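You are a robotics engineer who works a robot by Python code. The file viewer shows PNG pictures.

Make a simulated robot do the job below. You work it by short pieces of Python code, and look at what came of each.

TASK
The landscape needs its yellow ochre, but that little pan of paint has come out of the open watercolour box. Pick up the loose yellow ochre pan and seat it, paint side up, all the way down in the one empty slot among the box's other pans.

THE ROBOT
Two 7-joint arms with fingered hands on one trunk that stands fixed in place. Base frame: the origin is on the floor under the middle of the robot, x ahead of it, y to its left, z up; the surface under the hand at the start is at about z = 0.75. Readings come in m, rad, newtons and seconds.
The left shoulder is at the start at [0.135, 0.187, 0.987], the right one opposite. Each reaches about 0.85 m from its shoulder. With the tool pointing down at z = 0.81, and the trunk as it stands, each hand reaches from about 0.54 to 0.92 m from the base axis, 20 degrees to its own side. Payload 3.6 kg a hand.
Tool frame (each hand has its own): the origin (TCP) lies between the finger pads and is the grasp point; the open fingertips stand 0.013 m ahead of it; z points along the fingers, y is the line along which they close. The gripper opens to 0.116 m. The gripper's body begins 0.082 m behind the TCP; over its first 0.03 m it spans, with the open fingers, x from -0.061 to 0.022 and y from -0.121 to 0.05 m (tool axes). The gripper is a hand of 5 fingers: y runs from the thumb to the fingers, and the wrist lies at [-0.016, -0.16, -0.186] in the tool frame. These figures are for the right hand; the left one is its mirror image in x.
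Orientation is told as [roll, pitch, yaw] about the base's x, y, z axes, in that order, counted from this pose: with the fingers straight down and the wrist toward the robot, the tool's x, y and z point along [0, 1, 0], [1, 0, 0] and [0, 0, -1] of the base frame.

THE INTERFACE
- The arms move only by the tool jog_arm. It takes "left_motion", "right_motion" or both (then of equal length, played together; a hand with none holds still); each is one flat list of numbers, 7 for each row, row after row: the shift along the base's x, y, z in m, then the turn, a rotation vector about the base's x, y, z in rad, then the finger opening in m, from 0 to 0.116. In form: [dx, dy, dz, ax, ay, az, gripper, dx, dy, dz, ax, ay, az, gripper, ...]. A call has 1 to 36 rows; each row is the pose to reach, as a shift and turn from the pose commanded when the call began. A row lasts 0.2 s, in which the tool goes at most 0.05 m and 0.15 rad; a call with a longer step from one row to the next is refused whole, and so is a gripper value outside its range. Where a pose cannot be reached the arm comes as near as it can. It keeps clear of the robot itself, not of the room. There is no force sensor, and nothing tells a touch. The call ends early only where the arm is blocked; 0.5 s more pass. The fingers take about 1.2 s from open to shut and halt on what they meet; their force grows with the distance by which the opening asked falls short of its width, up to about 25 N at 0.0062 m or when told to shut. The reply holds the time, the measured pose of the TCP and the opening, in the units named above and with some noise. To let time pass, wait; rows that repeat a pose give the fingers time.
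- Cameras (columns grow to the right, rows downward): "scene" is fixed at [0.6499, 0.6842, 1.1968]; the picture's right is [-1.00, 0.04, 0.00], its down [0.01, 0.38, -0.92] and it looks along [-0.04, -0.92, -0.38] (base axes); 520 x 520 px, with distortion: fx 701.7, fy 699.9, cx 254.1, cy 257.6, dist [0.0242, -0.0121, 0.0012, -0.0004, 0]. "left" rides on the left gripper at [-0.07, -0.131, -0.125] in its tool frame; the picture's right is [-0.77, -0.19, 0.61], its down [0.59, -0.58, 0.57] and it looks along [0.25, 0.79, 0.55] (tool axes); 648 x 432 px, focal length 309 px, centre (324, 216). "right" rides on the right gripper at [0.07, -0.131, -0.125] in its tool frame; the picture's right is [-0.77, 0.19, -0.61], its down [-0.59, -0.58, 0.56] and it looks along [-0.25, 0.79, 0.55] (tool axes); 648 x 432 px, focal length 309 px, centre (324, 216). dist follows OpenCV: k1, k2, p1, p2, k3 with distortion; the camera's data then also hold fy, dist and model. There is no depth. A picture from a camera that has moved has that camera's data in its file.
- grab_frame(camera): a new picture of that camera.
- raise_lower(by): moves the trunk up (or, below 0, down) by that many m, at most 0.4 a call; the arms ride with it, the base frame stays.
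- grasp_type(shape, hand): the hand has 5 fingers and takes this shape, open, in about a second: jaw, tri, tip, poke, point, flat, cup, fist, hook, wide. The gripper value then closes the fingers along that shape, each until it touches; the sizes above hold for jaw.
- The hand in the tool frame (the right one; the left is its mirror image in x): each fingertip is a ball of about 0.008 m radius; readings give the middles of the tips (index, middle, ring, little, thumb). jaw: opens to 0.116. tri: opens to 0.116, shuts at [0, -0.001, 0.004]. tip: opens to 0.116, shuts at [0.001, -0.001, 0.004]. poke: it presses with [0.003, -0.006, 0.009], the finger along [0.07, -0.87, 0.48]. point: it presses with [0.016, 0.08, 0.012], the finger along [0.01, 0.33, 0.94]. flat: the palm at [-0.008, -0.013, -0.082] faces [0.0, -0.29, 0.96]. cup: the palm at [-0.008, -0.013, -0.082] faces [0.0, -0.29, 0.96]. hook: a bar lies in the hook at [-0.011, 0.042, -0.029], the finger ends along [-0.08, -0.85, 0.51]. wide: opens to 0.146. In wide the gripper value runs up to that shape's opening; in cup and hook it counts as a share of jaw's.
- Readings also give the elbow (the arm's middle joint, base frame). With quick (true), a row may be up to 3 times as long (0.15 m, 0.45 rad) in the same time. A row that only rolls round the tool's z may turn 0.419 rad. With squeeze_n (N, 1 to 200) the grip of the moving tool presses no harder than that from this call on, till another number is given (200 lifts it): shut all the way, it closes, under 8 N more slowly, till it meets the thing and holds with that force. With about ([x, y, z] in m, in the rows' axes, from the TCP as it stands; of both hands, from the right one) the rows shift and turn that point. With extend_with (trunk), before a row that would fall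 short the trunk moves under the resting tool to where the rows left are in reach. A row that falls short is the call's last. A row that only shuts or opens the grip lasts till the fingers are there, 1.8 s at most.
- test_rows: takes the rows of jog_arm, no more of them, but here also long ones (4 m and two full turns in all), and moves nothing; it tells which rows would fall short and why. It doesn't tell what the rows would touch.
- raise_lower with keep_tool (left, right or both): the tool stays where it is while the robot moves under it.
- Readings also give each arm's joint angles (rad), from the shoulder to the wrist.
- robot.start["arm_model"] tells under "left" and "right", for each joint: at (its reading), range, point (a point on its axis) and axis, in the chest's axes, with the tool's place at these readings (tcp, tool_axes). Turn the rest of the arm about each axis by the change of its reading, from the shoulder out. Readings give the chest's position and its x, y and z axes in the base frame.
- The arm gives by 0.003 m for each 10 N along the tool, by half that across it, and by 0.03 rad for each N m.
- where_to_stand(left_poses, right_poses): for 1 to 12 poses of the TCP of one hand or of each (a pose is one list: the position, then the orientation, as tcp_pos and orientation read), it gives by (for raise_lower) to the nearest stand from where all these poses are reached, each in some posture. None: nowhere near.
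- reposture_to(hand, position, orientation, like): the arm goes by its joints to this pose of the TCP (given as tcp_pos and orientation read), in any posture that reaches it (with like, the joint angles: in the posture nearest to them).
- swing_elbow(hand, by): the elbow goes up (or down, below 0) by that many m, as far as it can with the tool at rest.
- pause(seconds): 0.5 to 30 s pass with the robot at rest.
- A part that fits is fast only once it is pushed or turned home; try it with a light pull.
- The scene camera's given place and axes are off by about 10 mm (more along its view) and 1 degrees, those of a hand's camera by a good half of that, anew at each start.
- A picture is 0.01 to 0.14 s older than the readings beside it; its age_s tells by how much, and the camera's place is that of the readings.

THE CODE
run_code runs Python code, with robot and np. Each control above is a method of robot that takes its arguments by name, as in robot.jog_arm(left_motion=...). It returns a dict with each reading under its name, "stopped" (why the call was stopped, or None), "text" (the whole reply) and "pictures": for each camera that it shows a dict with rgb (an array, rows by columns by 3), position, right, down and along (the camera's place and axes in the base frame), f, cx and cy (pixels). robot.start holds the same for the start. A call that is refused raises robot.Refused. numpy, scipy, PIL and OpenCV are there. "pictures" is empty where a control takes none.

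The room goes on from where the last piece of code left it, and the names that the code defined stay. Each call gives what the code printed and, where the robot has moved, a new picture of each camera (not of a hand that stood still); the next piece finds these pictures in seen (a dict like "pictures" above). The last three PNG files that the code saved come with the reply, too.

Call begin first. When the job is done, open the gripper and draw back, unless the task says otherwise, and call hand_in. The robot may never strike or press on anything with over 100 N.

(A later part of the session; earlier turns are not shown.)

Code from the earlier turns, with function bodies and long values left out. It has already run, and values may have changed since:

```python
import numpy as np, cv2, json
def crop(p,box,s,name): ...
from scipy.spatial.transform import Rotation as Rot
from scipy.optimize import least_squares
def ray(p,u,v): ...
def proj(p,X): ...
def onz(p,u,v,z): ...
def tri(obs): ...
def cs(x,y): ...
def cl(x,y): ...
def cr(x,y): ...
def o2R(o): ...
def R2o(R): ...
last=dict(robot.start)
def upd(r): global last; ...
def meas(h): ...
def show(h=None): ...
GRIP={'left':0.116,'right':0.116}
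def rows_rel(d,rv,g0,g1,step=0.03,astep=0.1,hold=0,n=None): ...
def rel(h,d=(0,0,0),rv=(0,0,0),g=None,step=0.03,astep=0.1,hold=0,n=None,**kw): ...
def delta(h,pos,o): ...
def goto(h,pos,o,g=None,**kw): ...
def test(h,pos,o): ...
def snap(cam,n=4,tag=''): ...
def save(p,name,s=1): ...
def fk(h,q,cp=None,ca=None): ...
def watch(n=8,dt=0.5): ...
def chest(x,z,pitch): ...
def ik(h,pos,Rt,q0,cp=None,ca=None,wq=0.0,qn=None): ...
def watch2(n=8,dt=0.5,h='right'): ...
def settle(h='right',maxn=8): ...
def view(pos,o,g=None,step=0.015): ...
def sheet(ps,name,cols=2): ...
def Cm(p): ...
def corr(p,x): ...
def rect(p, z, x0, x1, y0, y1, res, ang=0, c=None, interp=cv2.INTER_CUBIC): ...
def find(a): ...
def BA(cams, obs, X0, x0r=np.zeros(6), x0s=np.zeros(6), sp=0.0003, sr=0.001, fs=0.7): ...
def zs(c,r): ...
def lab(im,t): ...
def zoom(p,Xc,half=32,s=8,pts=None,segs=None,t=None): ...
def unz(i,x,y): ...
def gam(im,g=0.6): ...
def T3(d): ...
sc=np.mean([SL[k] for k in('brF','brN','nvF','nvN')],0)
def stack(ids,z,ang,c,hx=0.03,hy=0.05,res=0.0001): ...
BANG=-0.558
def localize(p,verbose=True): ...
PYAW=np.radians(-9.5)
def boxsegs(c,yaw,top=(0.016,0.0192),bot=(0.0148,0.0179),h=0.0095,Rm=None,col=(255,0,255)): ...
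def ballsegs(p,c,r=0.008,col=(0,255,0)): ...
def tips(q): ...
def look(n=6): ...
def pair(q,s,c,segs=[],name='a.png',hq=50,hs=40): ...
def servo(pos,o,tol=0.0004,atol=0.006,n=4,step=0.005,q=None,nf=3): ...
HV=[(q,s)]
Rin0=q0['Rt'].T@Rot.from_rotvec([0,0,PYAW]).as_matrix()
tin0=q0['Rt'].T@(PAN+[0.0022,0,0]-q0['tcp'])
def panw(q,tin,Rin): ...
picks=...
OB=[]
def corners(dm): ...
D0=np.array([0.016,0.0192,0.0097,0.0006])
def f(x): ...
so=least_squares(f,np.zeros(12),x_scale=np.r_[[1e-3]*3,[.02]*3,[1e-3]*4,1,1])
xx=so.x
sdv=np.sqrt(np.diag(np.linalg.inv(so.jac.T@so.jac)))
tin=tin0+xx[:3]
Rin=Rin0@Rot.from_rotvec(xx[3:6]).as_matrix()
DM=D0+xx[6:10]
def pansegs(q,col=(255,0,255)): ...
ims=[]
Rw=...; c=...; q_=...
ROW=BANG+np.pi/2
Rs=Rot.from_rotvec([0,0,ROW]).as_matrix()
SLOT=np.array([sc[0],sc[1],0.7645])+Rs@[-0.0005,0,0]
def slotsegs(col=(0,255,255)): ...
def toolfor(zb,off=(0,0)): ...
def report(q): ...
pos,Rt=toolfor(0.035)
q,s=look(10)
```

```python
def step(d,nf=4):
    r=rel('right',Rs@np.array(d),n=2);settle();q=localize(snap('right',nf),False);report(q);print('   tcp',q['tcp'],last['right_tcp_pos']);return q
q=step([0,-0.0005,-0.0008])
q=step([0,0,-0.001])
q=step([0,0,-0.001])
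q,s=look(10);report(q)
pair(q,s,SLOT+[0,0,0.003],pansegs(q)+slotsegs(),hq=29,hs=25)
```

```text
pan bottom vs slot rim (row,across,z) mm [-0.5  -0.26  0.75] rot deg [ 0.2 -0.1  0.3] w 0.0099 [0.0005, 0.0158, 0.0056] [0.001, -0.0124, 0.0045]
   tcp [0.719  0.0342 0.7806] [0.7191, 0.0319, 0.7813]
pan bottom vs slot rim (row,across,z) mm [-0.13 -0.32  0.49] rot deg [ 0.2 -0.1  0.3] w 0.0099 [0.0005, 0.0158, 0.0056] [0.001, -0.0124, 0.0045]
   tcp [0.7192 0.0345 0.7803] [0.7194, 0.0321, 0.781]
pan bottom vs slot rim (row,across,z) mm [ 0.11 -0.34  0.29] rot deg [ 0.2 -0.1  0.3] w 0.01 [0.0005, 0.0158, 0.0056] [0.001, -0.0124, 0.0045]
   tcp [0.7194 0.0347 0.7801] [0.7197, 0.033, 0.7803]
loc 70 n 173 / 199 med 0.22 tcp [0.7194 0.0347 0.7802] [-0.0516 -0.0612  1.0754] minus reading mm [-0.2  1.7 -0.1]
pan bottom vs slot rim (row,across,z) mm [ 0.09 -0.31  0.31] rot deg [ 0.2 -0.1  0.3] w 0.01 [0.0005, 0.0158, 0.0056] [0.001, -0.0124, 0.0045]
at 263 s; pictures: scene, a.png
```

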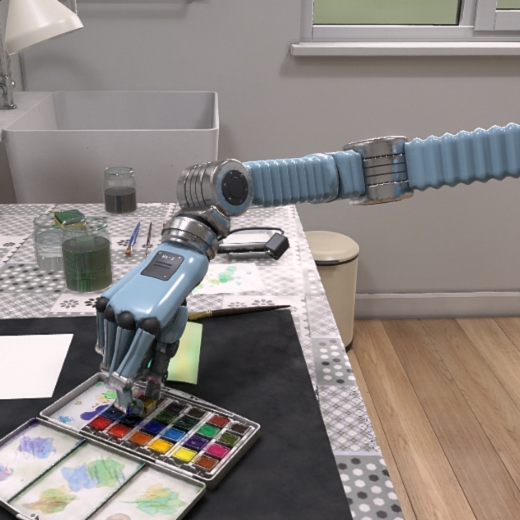

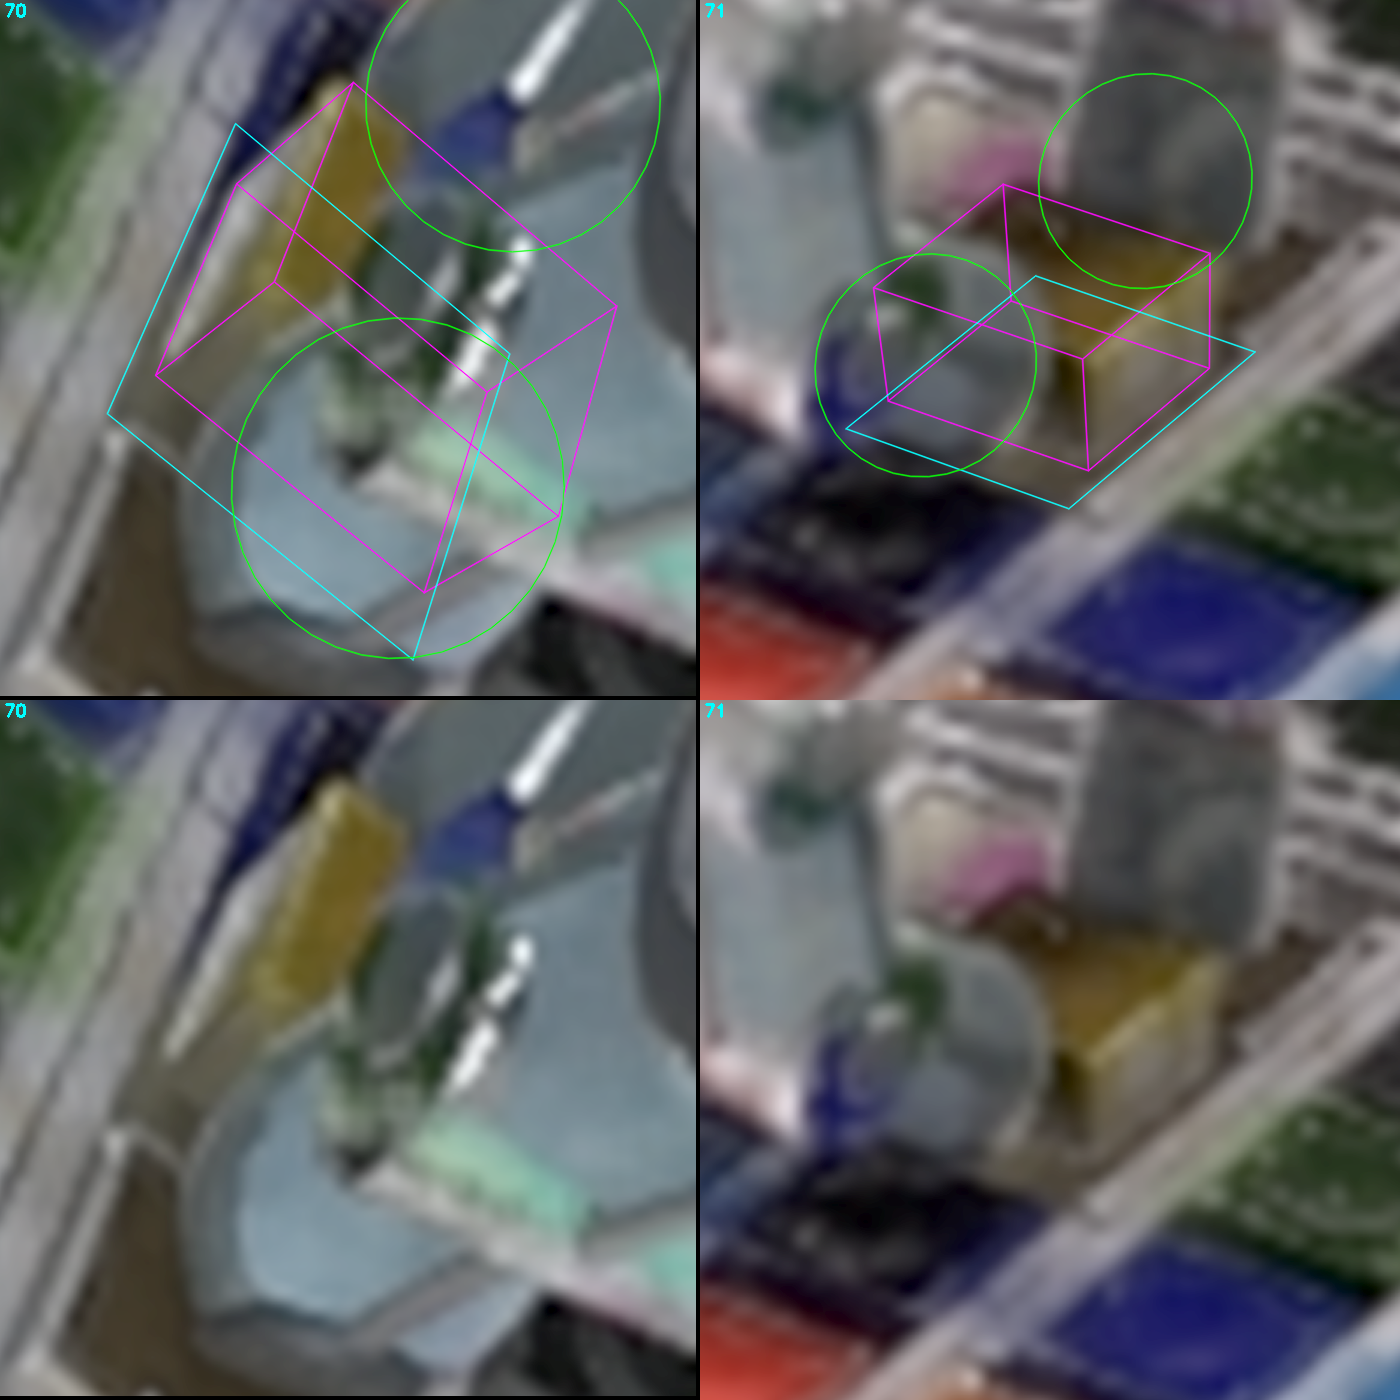

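```python
print(tips(q))
for i in range(4): q=step([0,0,0.001],3)
print('shift');q=step([0,0.0007,0],3)
for i in range(4): q=step([0,0,-0.001],3)
q,s=look(10);report(q)
pair(q,s,SLOT+[0,0,0.003],pansegs(q)+slotsegs(),hq=29,hs=25)
```

```text
[[0.7268 0.049  0.7755]
 [0.7129 0.0244 0.7749]]
pan bottom vs slot rim (row,across,z) mm [-0.4  -0.82  0.33] rot deg [ 0.2 -0.1  0.3] w 0.01 [0.0005, 0.0158, 0.0056] [0.001, -0.0124, 0.0045]
   tcp [0.7195 0.034  0.7802] [0.7201, 0.0327, 0.7804]
pan bottom vs slot rim (row,across,z) mm [-0.52 -0.05  1.  ] rot deg [ 0.2 -0.1  0.3] w 0.01 [0.0005, 0.0158, 0.0056] [0.001, -0.0124, 0.0045]
   tcp [0.7188 0.0343 0.7809] [0.7195, 0.0329, 0.7819]
pan bottom vs slot rim (row,across,z) mm [-0.15 -0.12  1.7 ] rot deg [ 0.2 -0.1  0.3] w 0.01 [0.0005, 0.0158, 0.0056] [0.001, -0.0124, 0.0045]
   tcp [0.7191 0.0346 0.7815] [0.7194, 0.0332, 0.781]
pan bottom vs slot rim (row,across,z) mm [-0.35 -0.9   2.98] rot deg [ 0.2 -0.1  0.3] w 0.01 [0.0005, 0.0158, 0.0056] [0.001, -0.0124, 0.0045]
   tcp [0.7196 0.034  0.7828] [0.7192, 0.0313, 0.7832]
shift
pan bottom vs slot rim (row,across,z) mm [-0.56 -0.07  2.74] rot deg [ 0.2 -0.1  0.3] w 0.01 [0.0005, 0.0158, 0.0056] [0.001, -0.0124, 0.0045]
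   tcp [0.7188 0.0342 0.7826] [0.7183, 0.0326, 0.7828]
pan bottom vs slot rim (row,across,z) mm [-0.43  0.61  2.03] rot deg [ 0.2 -0.1  0.3] w 0.01 [0.0005, 0.0158, 0.0056] [0.001, -0.0124, 0.0045]
   tcp [0.7183 0.0347 0.7819] [0.7178, 0.0336, 0.7818]
pan bottom vs slot rim (row,across,z) mm [-0.21 -0.19  0.67] rot deg [ 0.2 -0.1  0.3] w 0.01 [0.0005, 0.0158, 0.0056] [0.001, -0.0124, 0.0045]
   tcp [0.7191 0.0345 0.7805] [0.7189, 0.0328, 0.7812]
pan bottom vs slot rim (row,across,z) mm [0.1  0.47 0.21] rot deg [ 0.2 -0.1  0.3] w 0.01 [0.0005, 0.0158, 0.0056] [0.001, -0.0124, 0.0045]
   tcp [0.7187 0.0351 0.7801] [0.7183, 0.034, 0.7806]
pan bottom vs slot rim (row,across,z) mm [-0.05  0.34  0.16] rot deg [ 0.2 -0.1  0.3] w 0.0104 [0.0005, 0.0158, 0.0056] [0.001, -0.0124, 0.0045]
   tcp [0.7187 0.0349 0.78  ] [0.7183, 0.0339, 0.7805]
loc 81 n 170 / 196 med 0.18 tcp [0.7187 0.0349 0.78  ] [-0.0514 -0.0615  1.0753] minus reading mm [ 0.4  1.  -0.5]
pan bottom vs slot rim (row,across,z) mm [-0.06  0.36  0.17] rot deg [ 0.2 -0.1  0.3] w 0.0104 [0.0005, 0.0158, 0.0056] [0.001, -0.0124, 0.0045]
at 284 s; pictures: scene, a.png
```

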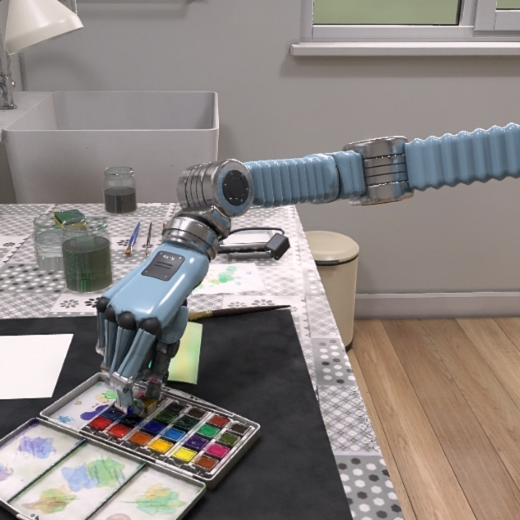

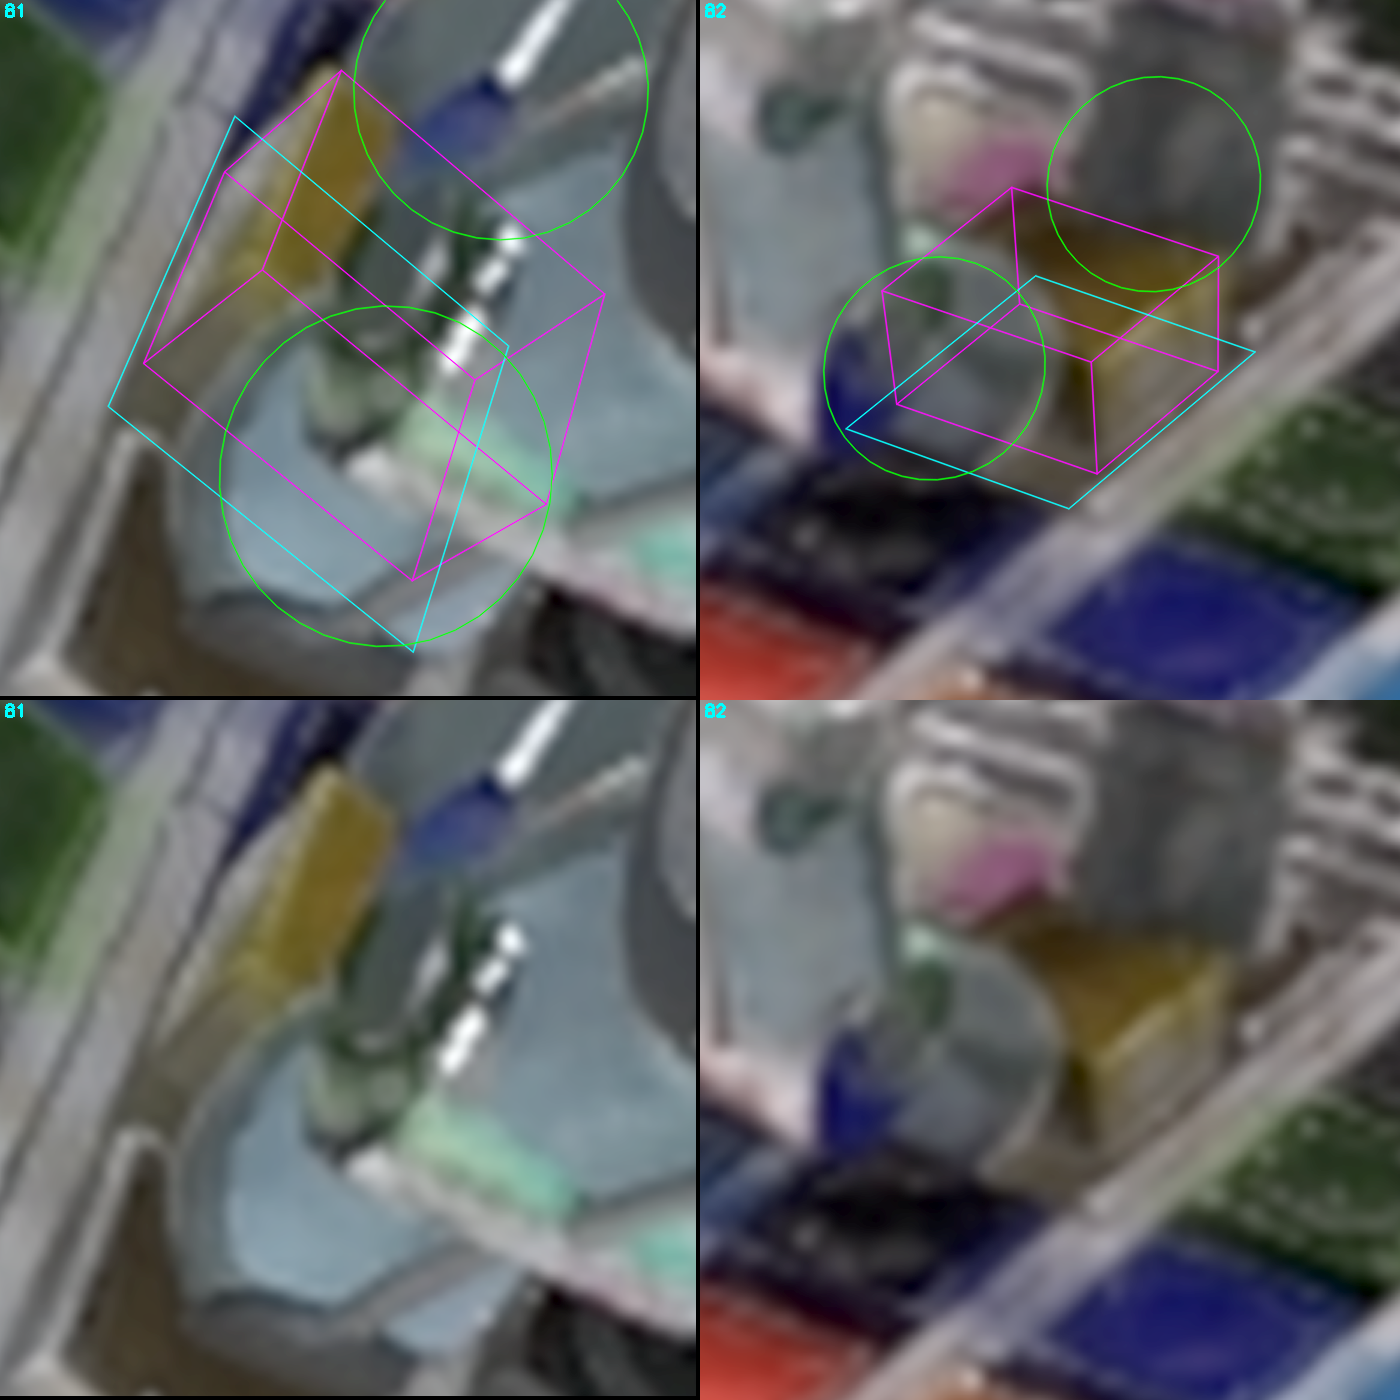

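```python
rel('right',[0,0,0.006],n=4);rel('right',[0,0,0.03],step=0.005)
Rm_=Rot.from_rotvec([0,0,PYAW]).as_matrix()
def toolmat(zb,xy=(0.802,-0.105)):
    Rt=Rm_@Rin.T;c=np.array([xy[0],xy[1],0.7512+zb+DM[2]]);return c-Rt@tin,Rt
goto('right',*toolmat(0.045),step=0.007,astep=0.04)
q=servo(*toolmat(0.006),step=0.005,n=2)
q=servo(*toolmat(0.002),q=q,step=0.002,n=1)
q,s=look(10);cb,Rb=panw(q,tin,Rin);print(cb,np.degrees(Rot.from_matrix(Rm_.T@Rb).as_rotvec()),last['right_gripper_width'],last['right_fingertips'])
qb,sb=q,s
pair(q,s,cb,pansegs(q),hq=29,hs=25)
```

```text
loc 83 n 589 / 631 med 0.13 tcp [ 0.8019 -0.106   0.8113] [-0.062  -0.0609 -0.1055] minus reading mm [0.  0.3 0.7]
loc 84 n 413 / 460 med 0.17 tcp [ 0.8003 -0.1049  0.7727] [-0.0536 -0.0605 -0.1063] minus reading mm [0.8 0.5 0.4]
servo err mm [ 0.24 -0.36 -0.1 ] [-0.001  0.001 -0.003]
loc 85 n 411 / 453 med 0.17 tcp [ 0.8009 -0.1054  0.7689] [-0.054  -0.0602 -0.1151] minus reading mm [-0.1  0.5 -0.1]
servo err mm [-0.32  0.14 -0.32] [-0.001  0.     0.006]
loc 86 n 414 / 460 med 0.18 tcp [ 0.8009 -0.1054  0.7689] [-0.0539 -0.0602 -0.1151] minus reading mm [-0.1  0.5 -0.1]
[ 0.8023 -0.1051  0.7636] [ 0.0399 -0.0177 -0.3473] 0.0104 [[0.0005, 0.0158, 0.0056], [-0.0087, -0.0167, -0.0422], [-0.0264, -0.0267, -0.0578], [-0.0373, -0.0276, -0.0662], [0.001, -0.0124, 0.0045]]
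at 304 s; pictures: scene, right, a.png
```

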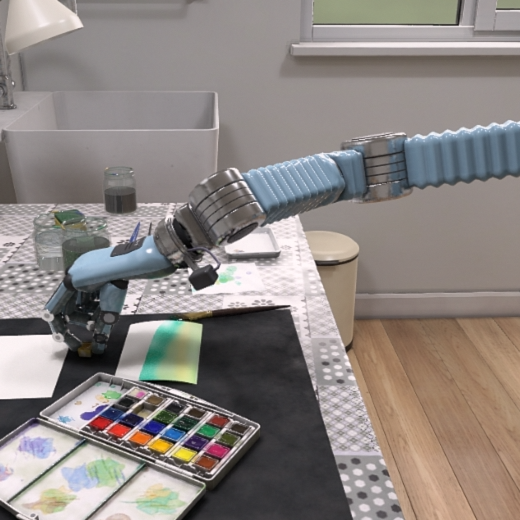

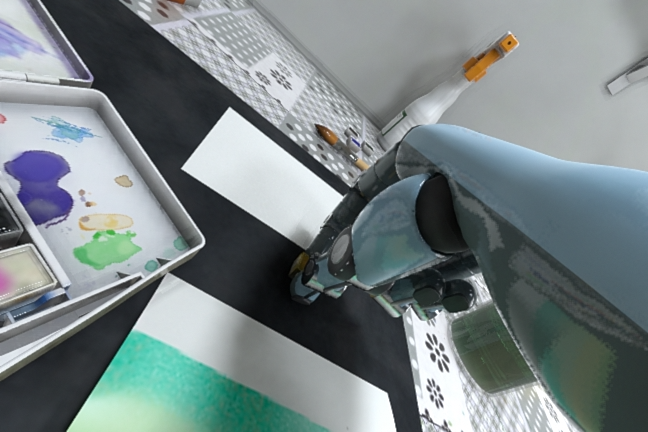

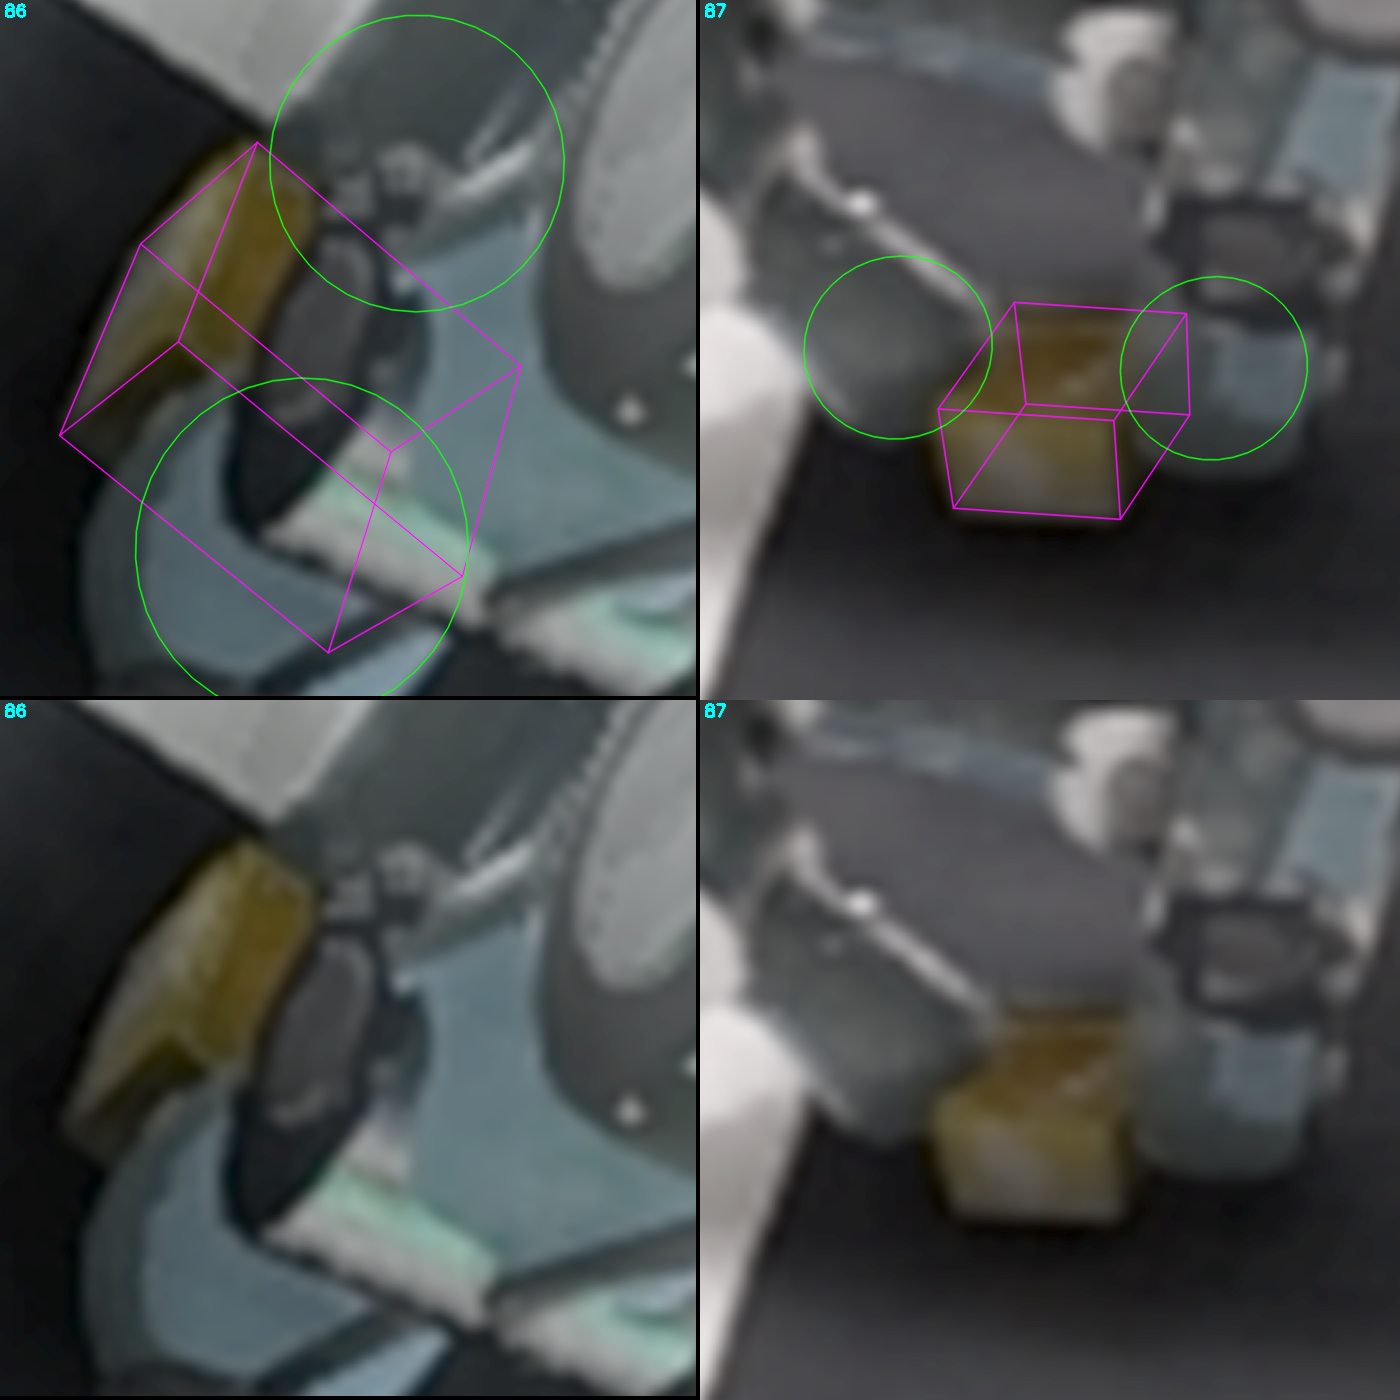

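```python
def ramp(g0,g1,n,hold=2,**kw):
    rows=[]
    for g in list(np.linspace(g0,g1,n))+[g1]*hold: rows+=[0,0,0,0,0,0,float(g)]
    t0=last['time_s'];r=upd(robot.jog_arm(right_motion=rows,**kw));GRIP['right']=g1;print('dt',r['time_s']-t0,r['stopped'],r['right_gripper_width'],r['right_fingertips'][0],r['right_fingertips'][4]);return r
ramp(0.009,0.019,11)
q,s=look(10)
cm=cb.copy();cm[2]=0.761
pair(q,s,cb,boxsegs(cm,0,top=DM[:2],bot=DM[:2]-2*DM[3],h=DM[2],Rm=Rb),hq=29,hs=25)
```

```text
dt 3.3000000000000114 None 0.0162 [0.0007, 0.0167, 0.0053] [0.0007, -0.0192, 0.0041]
loc 88 n 419 / 465 med 0.17 tcp [ 0.8009 -0.1054  0.7689] [-0.0538 -0.0601 -0.1151] minus reading mm [-0.1  0.5 -0.1]
at 309 s; pictures: scene, right, a.png
```

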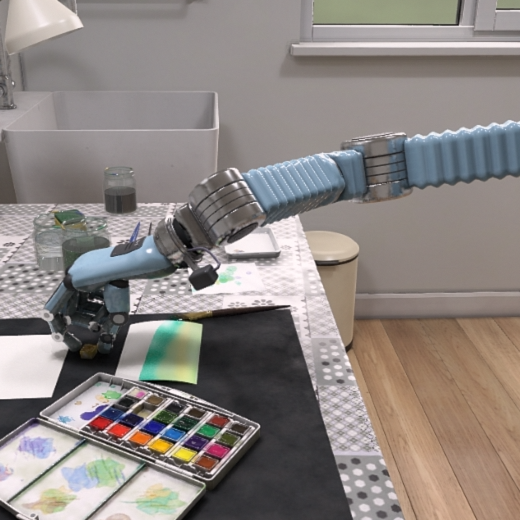

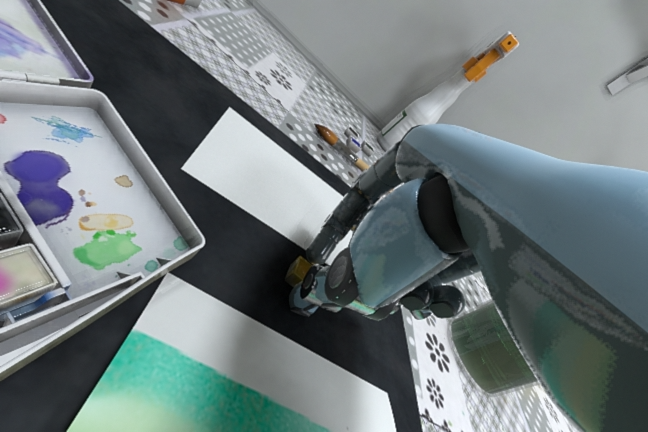

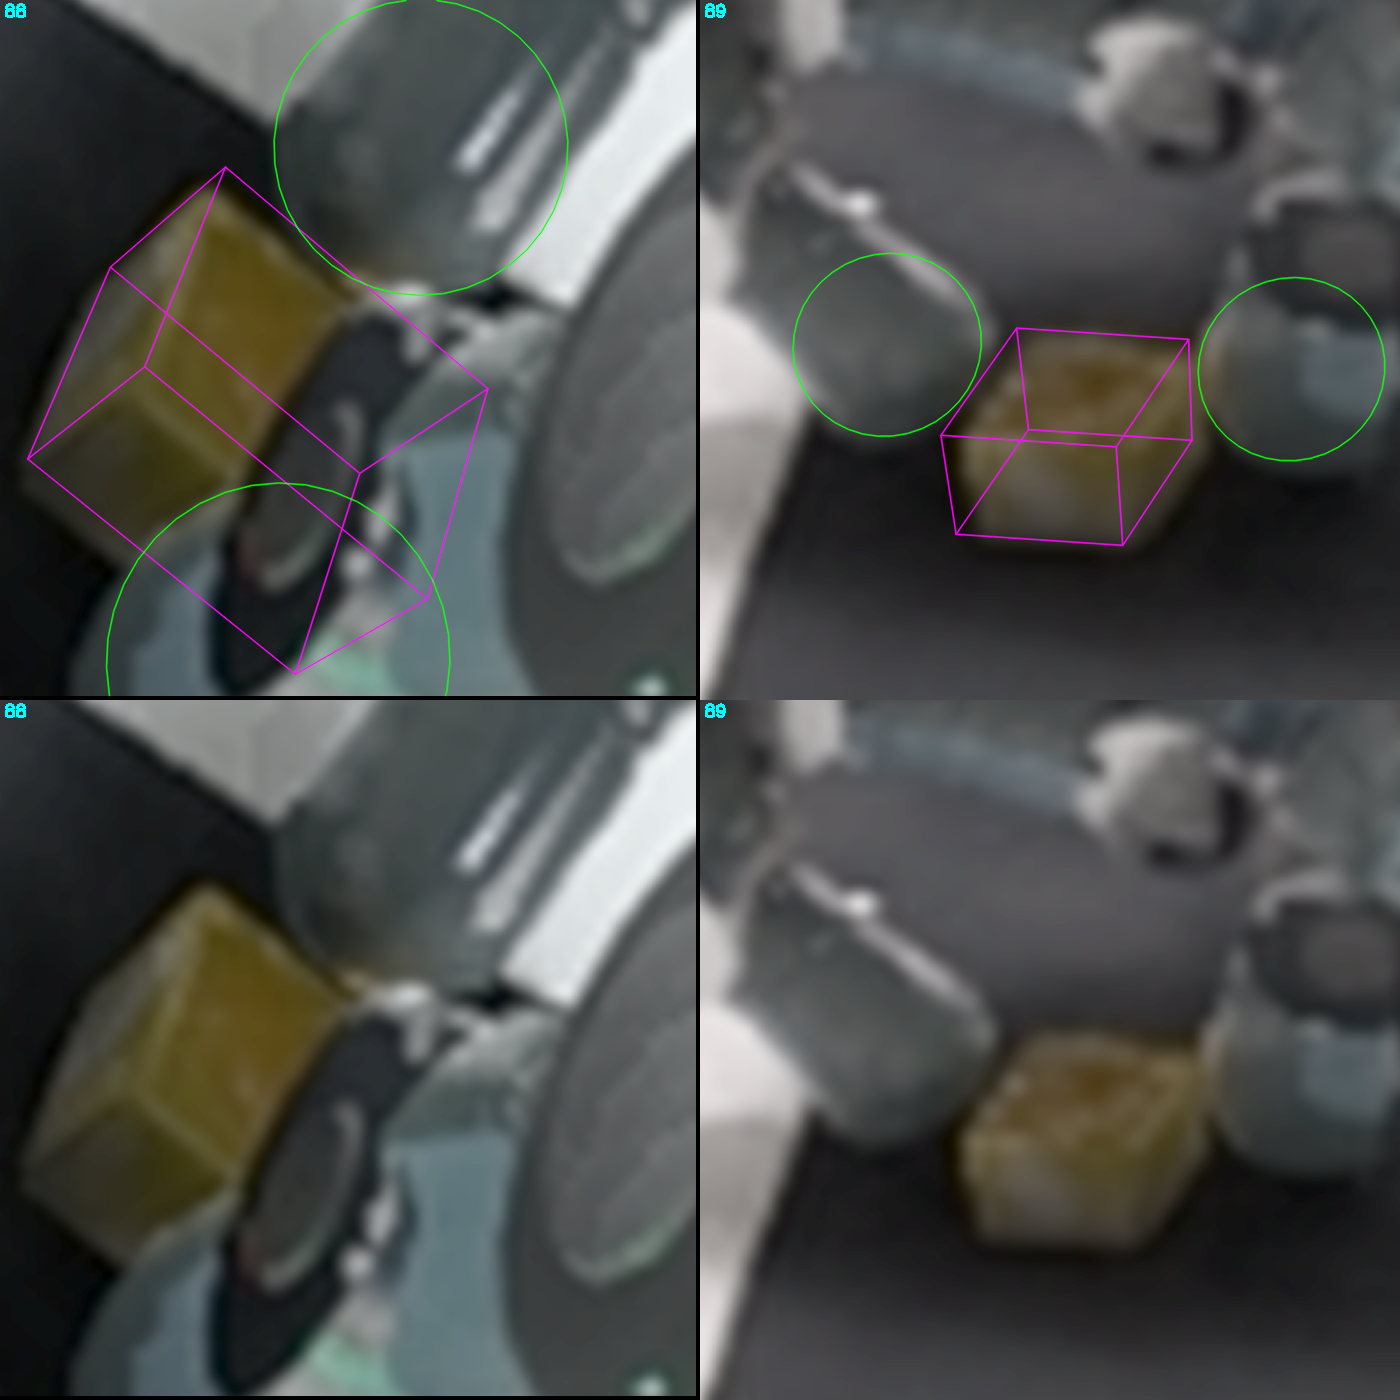

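```python
def corners(dm):
    w,l,h,tp=dm
    return dict(A=[w/2,l/2,0],D=[-w/2,l/2,0],B=[w/2,-l/2,0],C=[-w/2,-l/2,0],Ab=[w/2-tp,l/2-tp,-h],Db=[-w/2+tp,l/2-tp,-h],Bb=[w/2-tp,-l/2+tp,-h],Cb=[-w/2+tp,-l/2+tp,-h])
cs=corners(DM)
ob=[(q,k,np.array(unz(q['id'],*v))) for k,v in dict(A=(208,183),D=(133,395),Db=(20,483),Ab=(95,282)).items()]+[(s,k,np.array(unz(s['id'],*v))) for k,v in dict(A=(262,437),D=(438,447),Ab=(278,540),Db=(438,549),B=(335,335),C=(505,343)).items()]
def f(x): return np.concatenate([proj(p,x[:3]+Rot.from_rotvec([0,0,x[3]]).apply(cs[k]))[0]-uv for p,k,uv in ob])
so=least_squares(f,np.r_[cm,PYAW],x_scale=[1e-3]*3+[.02]);print(so.x,np.degrees(so.x[3]),so.fun.round(1),(Rm_.T@(so.x[:3]-cb)*1000).round(1))
PAN2=np.r_[so.x[:2],0.761];PY2=so.x[3]
rel('right',g=0.023,hold=2)
Rp=o2R([0,0,PY2]);G2=PAN2-Rp@np.array([0.0006,0.0000,0])
q=servo([G2[0],G2[1],0.7705],Rp,step=0.002,n=2)
q=servo([G2[0],G2[1],0.7680],Rp,q=q,step=0.002,n=2)
rel('right',g=0.0185,hold=2)
q,s=look();print(last['right_gripper_width'],tips(q))
pair(q,s,PAN2,boxsegs(PAN2,PY2,top=DM[:2],bot=DM[:2]-2*DM[3],h=DM[2]),hq=29,hs=25)
```

```text
[ 0.8007 -0.1046  0.761  -0.1476] -8.45481604760265 [ 0.1  0.1  0.  -0.2 -0.4  0.1 -0.1  0.3 -0.1  0.1 -0.1  0.1 -0.2 -0.2  0.4 -0.2 -0.3 -0.3 -0.1 -0.2] [-1.7  0.2 -2.6]
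loc 90 n 402 / 446 med 0.17 tcp [ 0.8009 -0.1054  0.7689] [-0.0539 -0.0601 -0.1151] minus reading mm [-0.1  0.5 -0.1]
loc 91 n 502 / 543 med 0.14 tcp [ 0.7998 -0.1055  0.7701] [-0.0002 -0.0014 -0.1474] minus reading mm [ 0.3 -0.3  0.5]
loc 92 n 461 / 503 med 0.13 tcp [ 0.801  -0.1053  0.7708] [-0.0002 -0.0014 -0.1474] minus reading mm [-1.   0.4  0.4]
servo err mm [-0.43  0.03 -0.27] [ 0.     0.001 -0.   ]
loc 93 n 452 / 499 med 0.14 tcp [ 0.8009 -0.1047  0.7678] [-0.0001 -0.0015 -0.1473] minus reading mm [ 0.7 -1.6  0.6]
loc 94 n 475 / 514 med 0.13 tcp [ 0.7999 -0.1054  0.7675] [-0.0015  0.0074 -0.1473] minus reading mm [ 1.3  0.1 -0.9]
servo err mm [0.67 0.18 0.47] [ 0.    -0.008 -0.   ]
loc 95 n 483 / 525 med 0.14 tcp [ 0.7999 -0.1054  0.7675] [-0.0015  0.0074 -0.1474] minus reading mm [ 1.3  0.2 -0.9]
0.0157 [[ 0.8166 -0.1084  0.7632]
 [ 0.7811 -0.103   0.7645]]
at 324 s; pictures: scene, right, a.png
```

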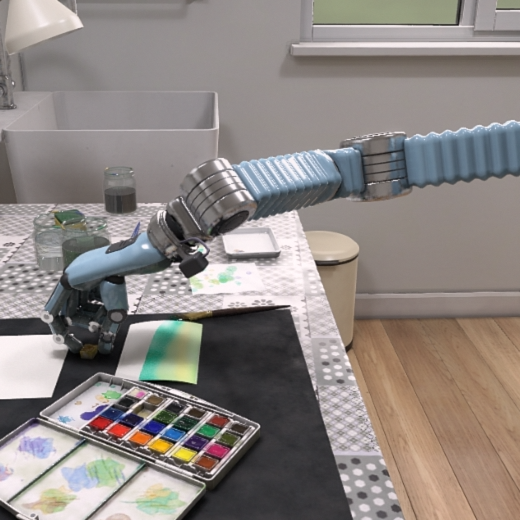

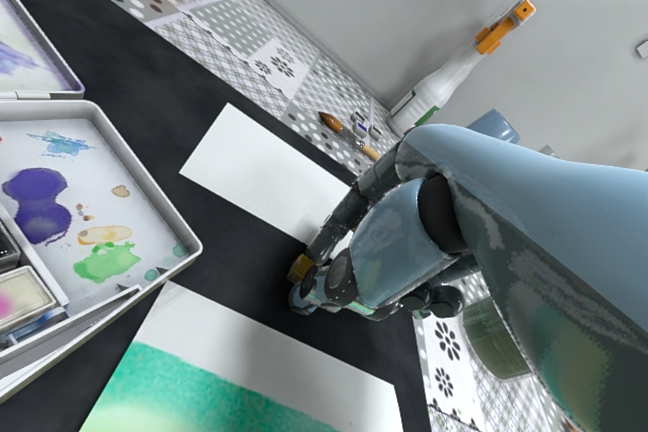

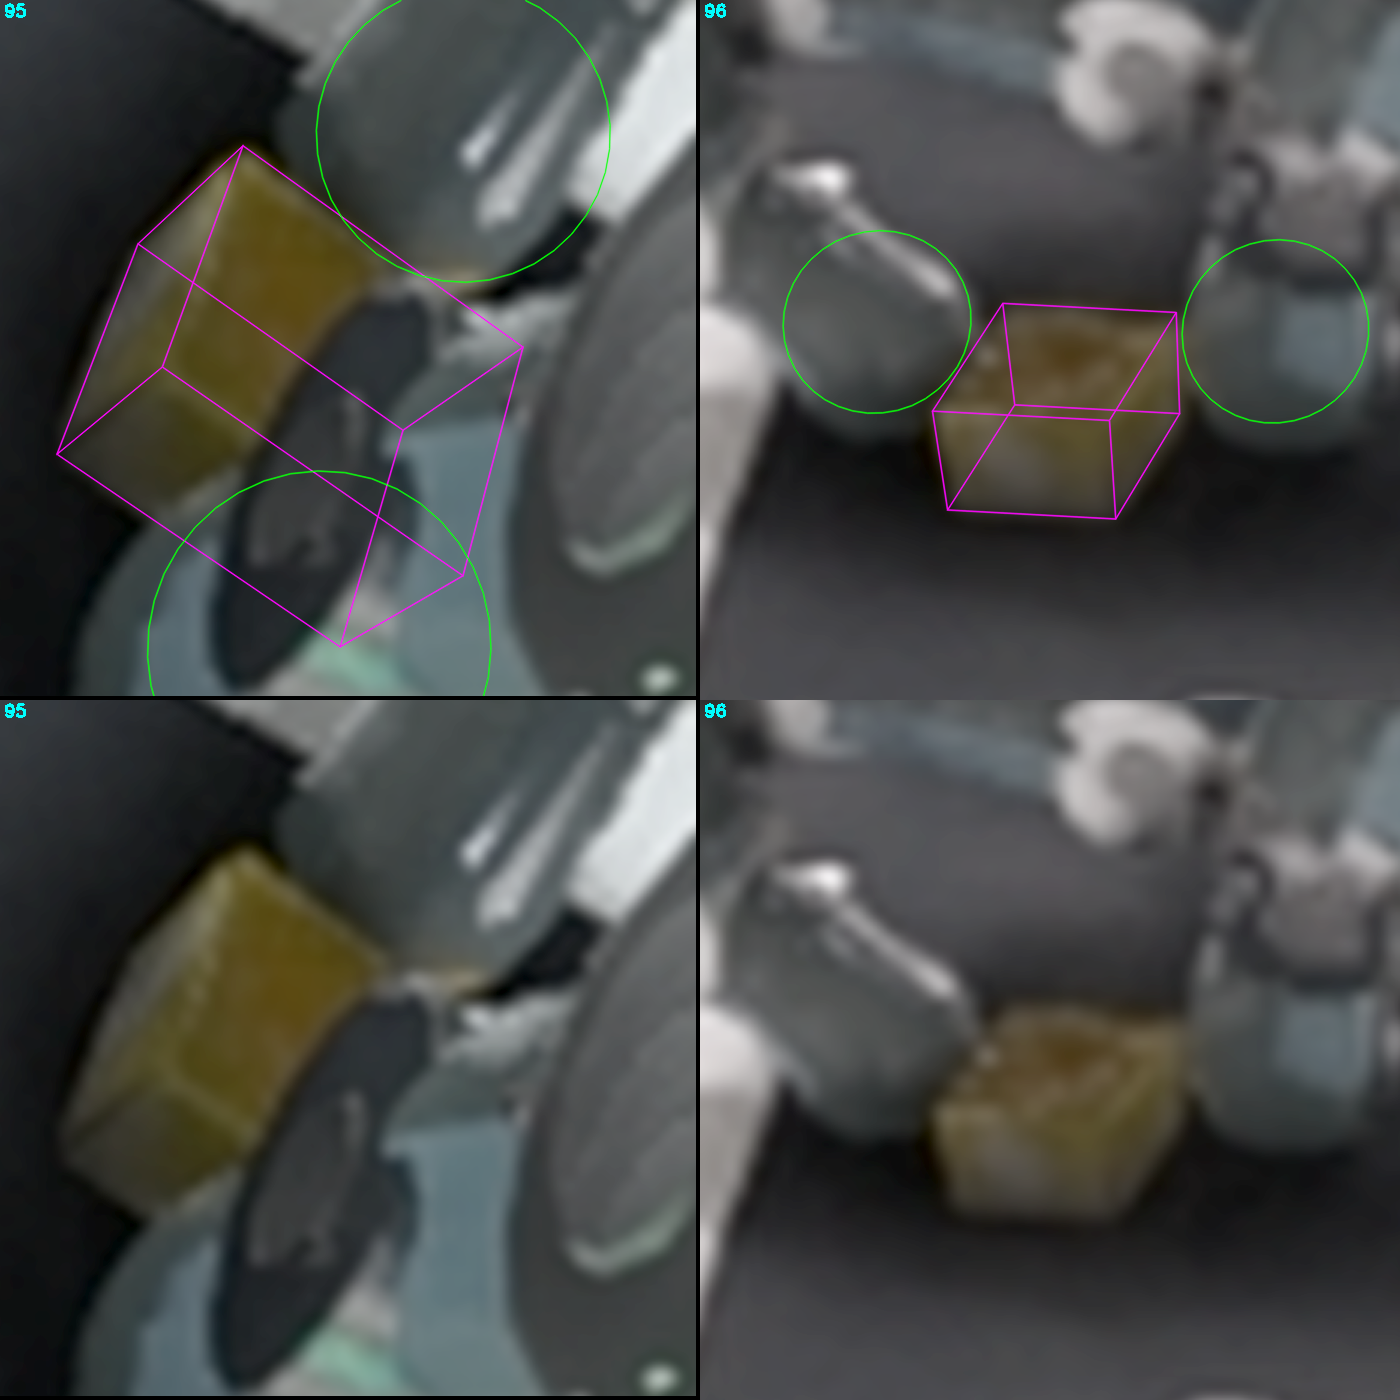

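```python
rel('right',[0.0003,0,0.0007],n=2);settle();q=localize(snap('right',3));qg=q
r=upd(robot.jog_arm(right_motion=[0,0,0,0,0,0,0.0]*3,squeeze_n=3));GRIP['right']=0.0
print(r['stopped'],r['right_gripper_width'],r['right_fingertips'])
q1,s1=look(6)
rel('right',[0,0,0.006],step=0.001)
q2,s2=look(6);print(last['right_gripper_width'])
upd(robot.pause(seconds=20));q3,s3=look(6);print(last['right_gripper_width'])
ims=[]
for qq,ss in[(q1,s1),(q2,s2),(q3,s3)]: ims.append(gam(zoom(qq,qq['tcp']+qq['Rt']@[0.008,0,0.012],half=21,s=12),0.55))
for qq,ss in[(q1,s1),(q2,s2),(q3,s3)]: ims.append(gam(zoom(ss,qq['tcp']+qq['Rt']@[0,0,0.01],half=21,s=12),0.55))
sheet(ims,'a.png',3)
```

```text
loc 97 n 474 / 510 med 0.14 tcp [ 0.8002 -0.1052  0.7682] [-0.0015  0.0074 -0.1473] minus reading mm [ 0.1 -0.5  0.8]
None 0.0131 [[0.0007, 0.0098, 0.005], [-0.009, -0.0174, -0.0449], [-0.0252, -0.026, -0.0578], [-0.0376, -0.0279, -0.0658], [0.0012, -0.0157, 0.0051]]
loc 98 n 469 / 508 med 0.14 tcp [ 0.8002 -0.1052  0.7685] [-0.0014  0.0071 -0.1474] minus reading mm [ 0.1 -0.4  0.8]
loc 100 n 515 / 559 med 0.13 tcp [ 0.8006 -0.1058  0.7746] [-0.0015  0.0075 -0.1474] minus reading mm [0.  0.6 0.1]
0.0065
loc 102 n 512 / 559 med 0.14 tcp [ 0.8006 -0.1059  0.7746] [-0.0015  0.0076 -0.1474] minus reading mm [0.  0.6 0.1]
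0.0065
at 355 s; pictures: scene, right, a.png
```

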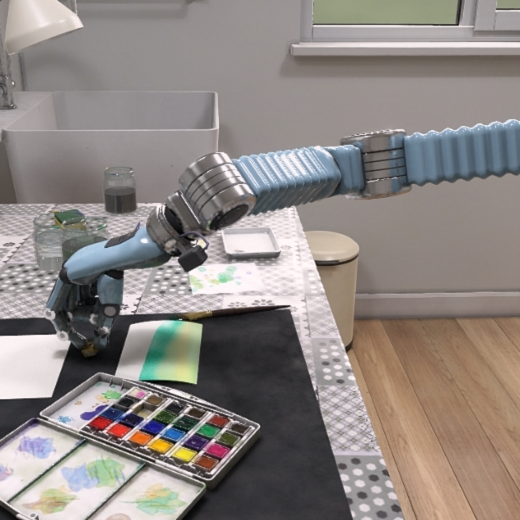

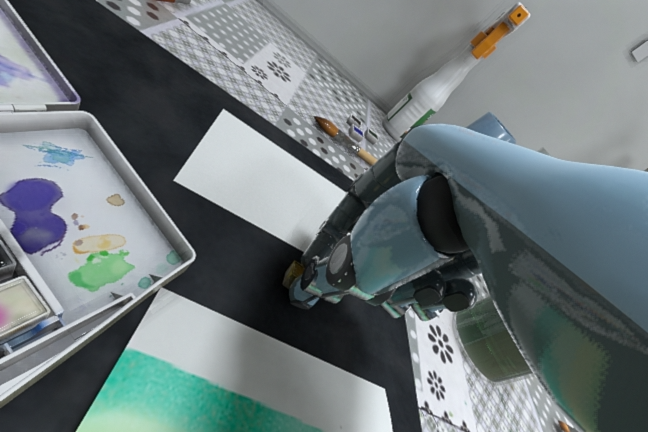

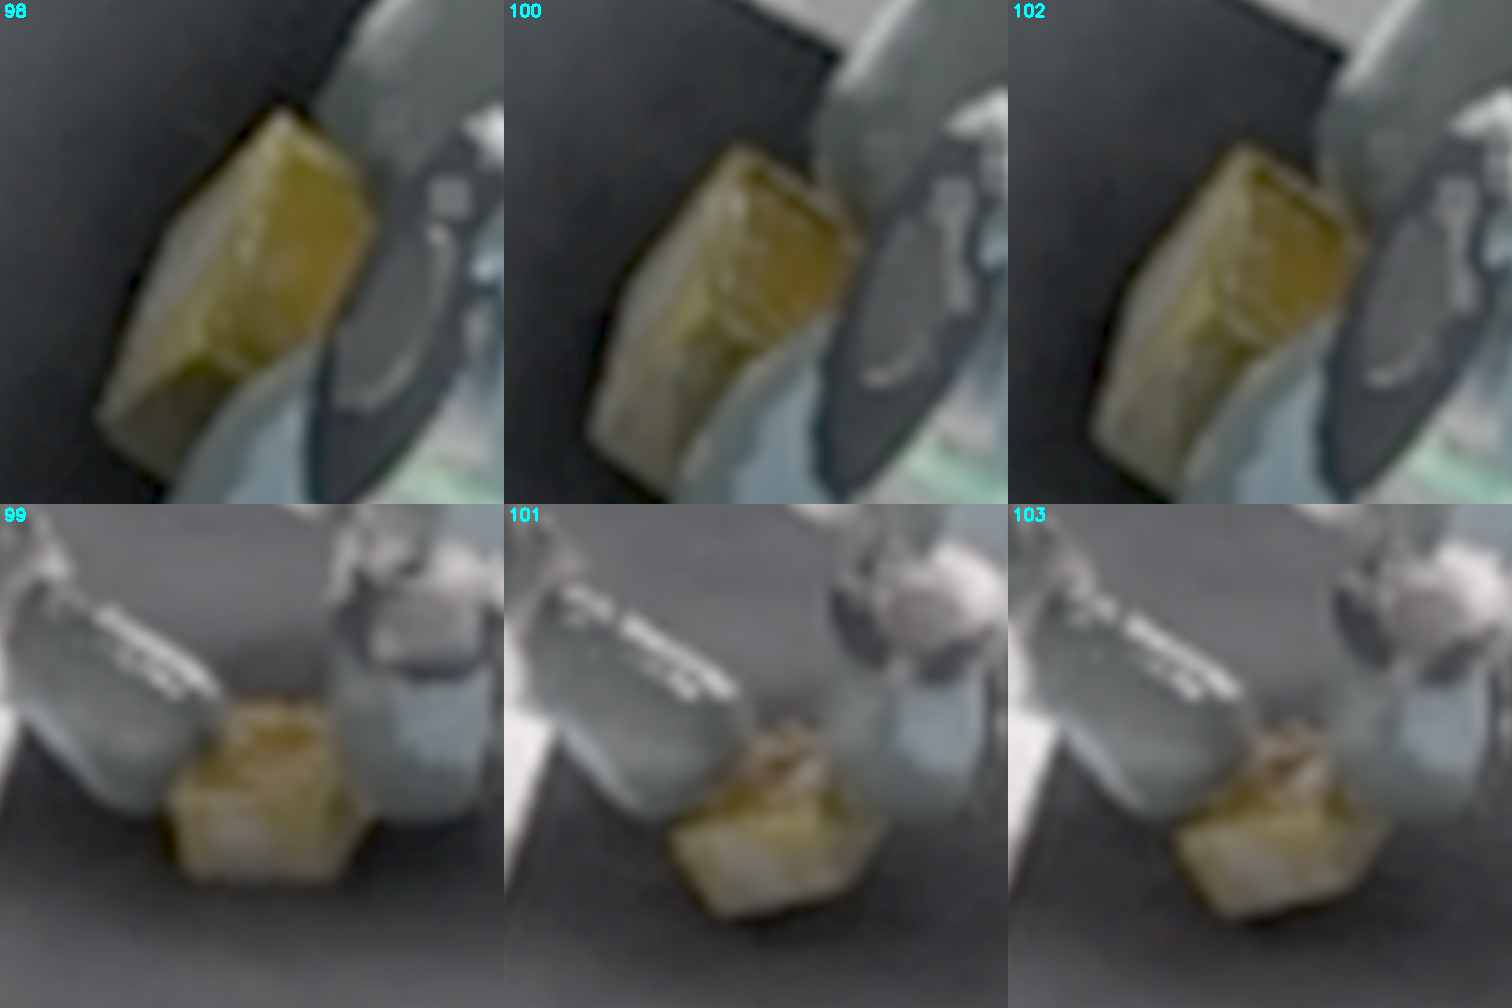

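```python
rel('right',[0,0,-0.002],n=3)
ramp(0.006,0.019,14)
rel('right',g=0.026,hold=1)
rel('right',[0,0,0.004],n=2)
q,s=look(10)
pair(q,s,PAN2,boxsegs(PAN2,PY2,top=DM[:2],bot=DM[:2]-2*DM[3],h=DM[2]),hq=29,hs=25)
```

```text
dt 5.0 None 0.0149 [0.0002, 0.0174, 0.0051] [-0.0003, -0.0188, 0.0041]
loc 104 n 509 / 563 med 0.13 tcp [ 0.8006 -0.1051  0.7769] [-0.0015  0.0076 -0.1474] minus reading mm [ 1.1 -0.2  1.1]
at 365 s; pictures: scene, right, a.png
```

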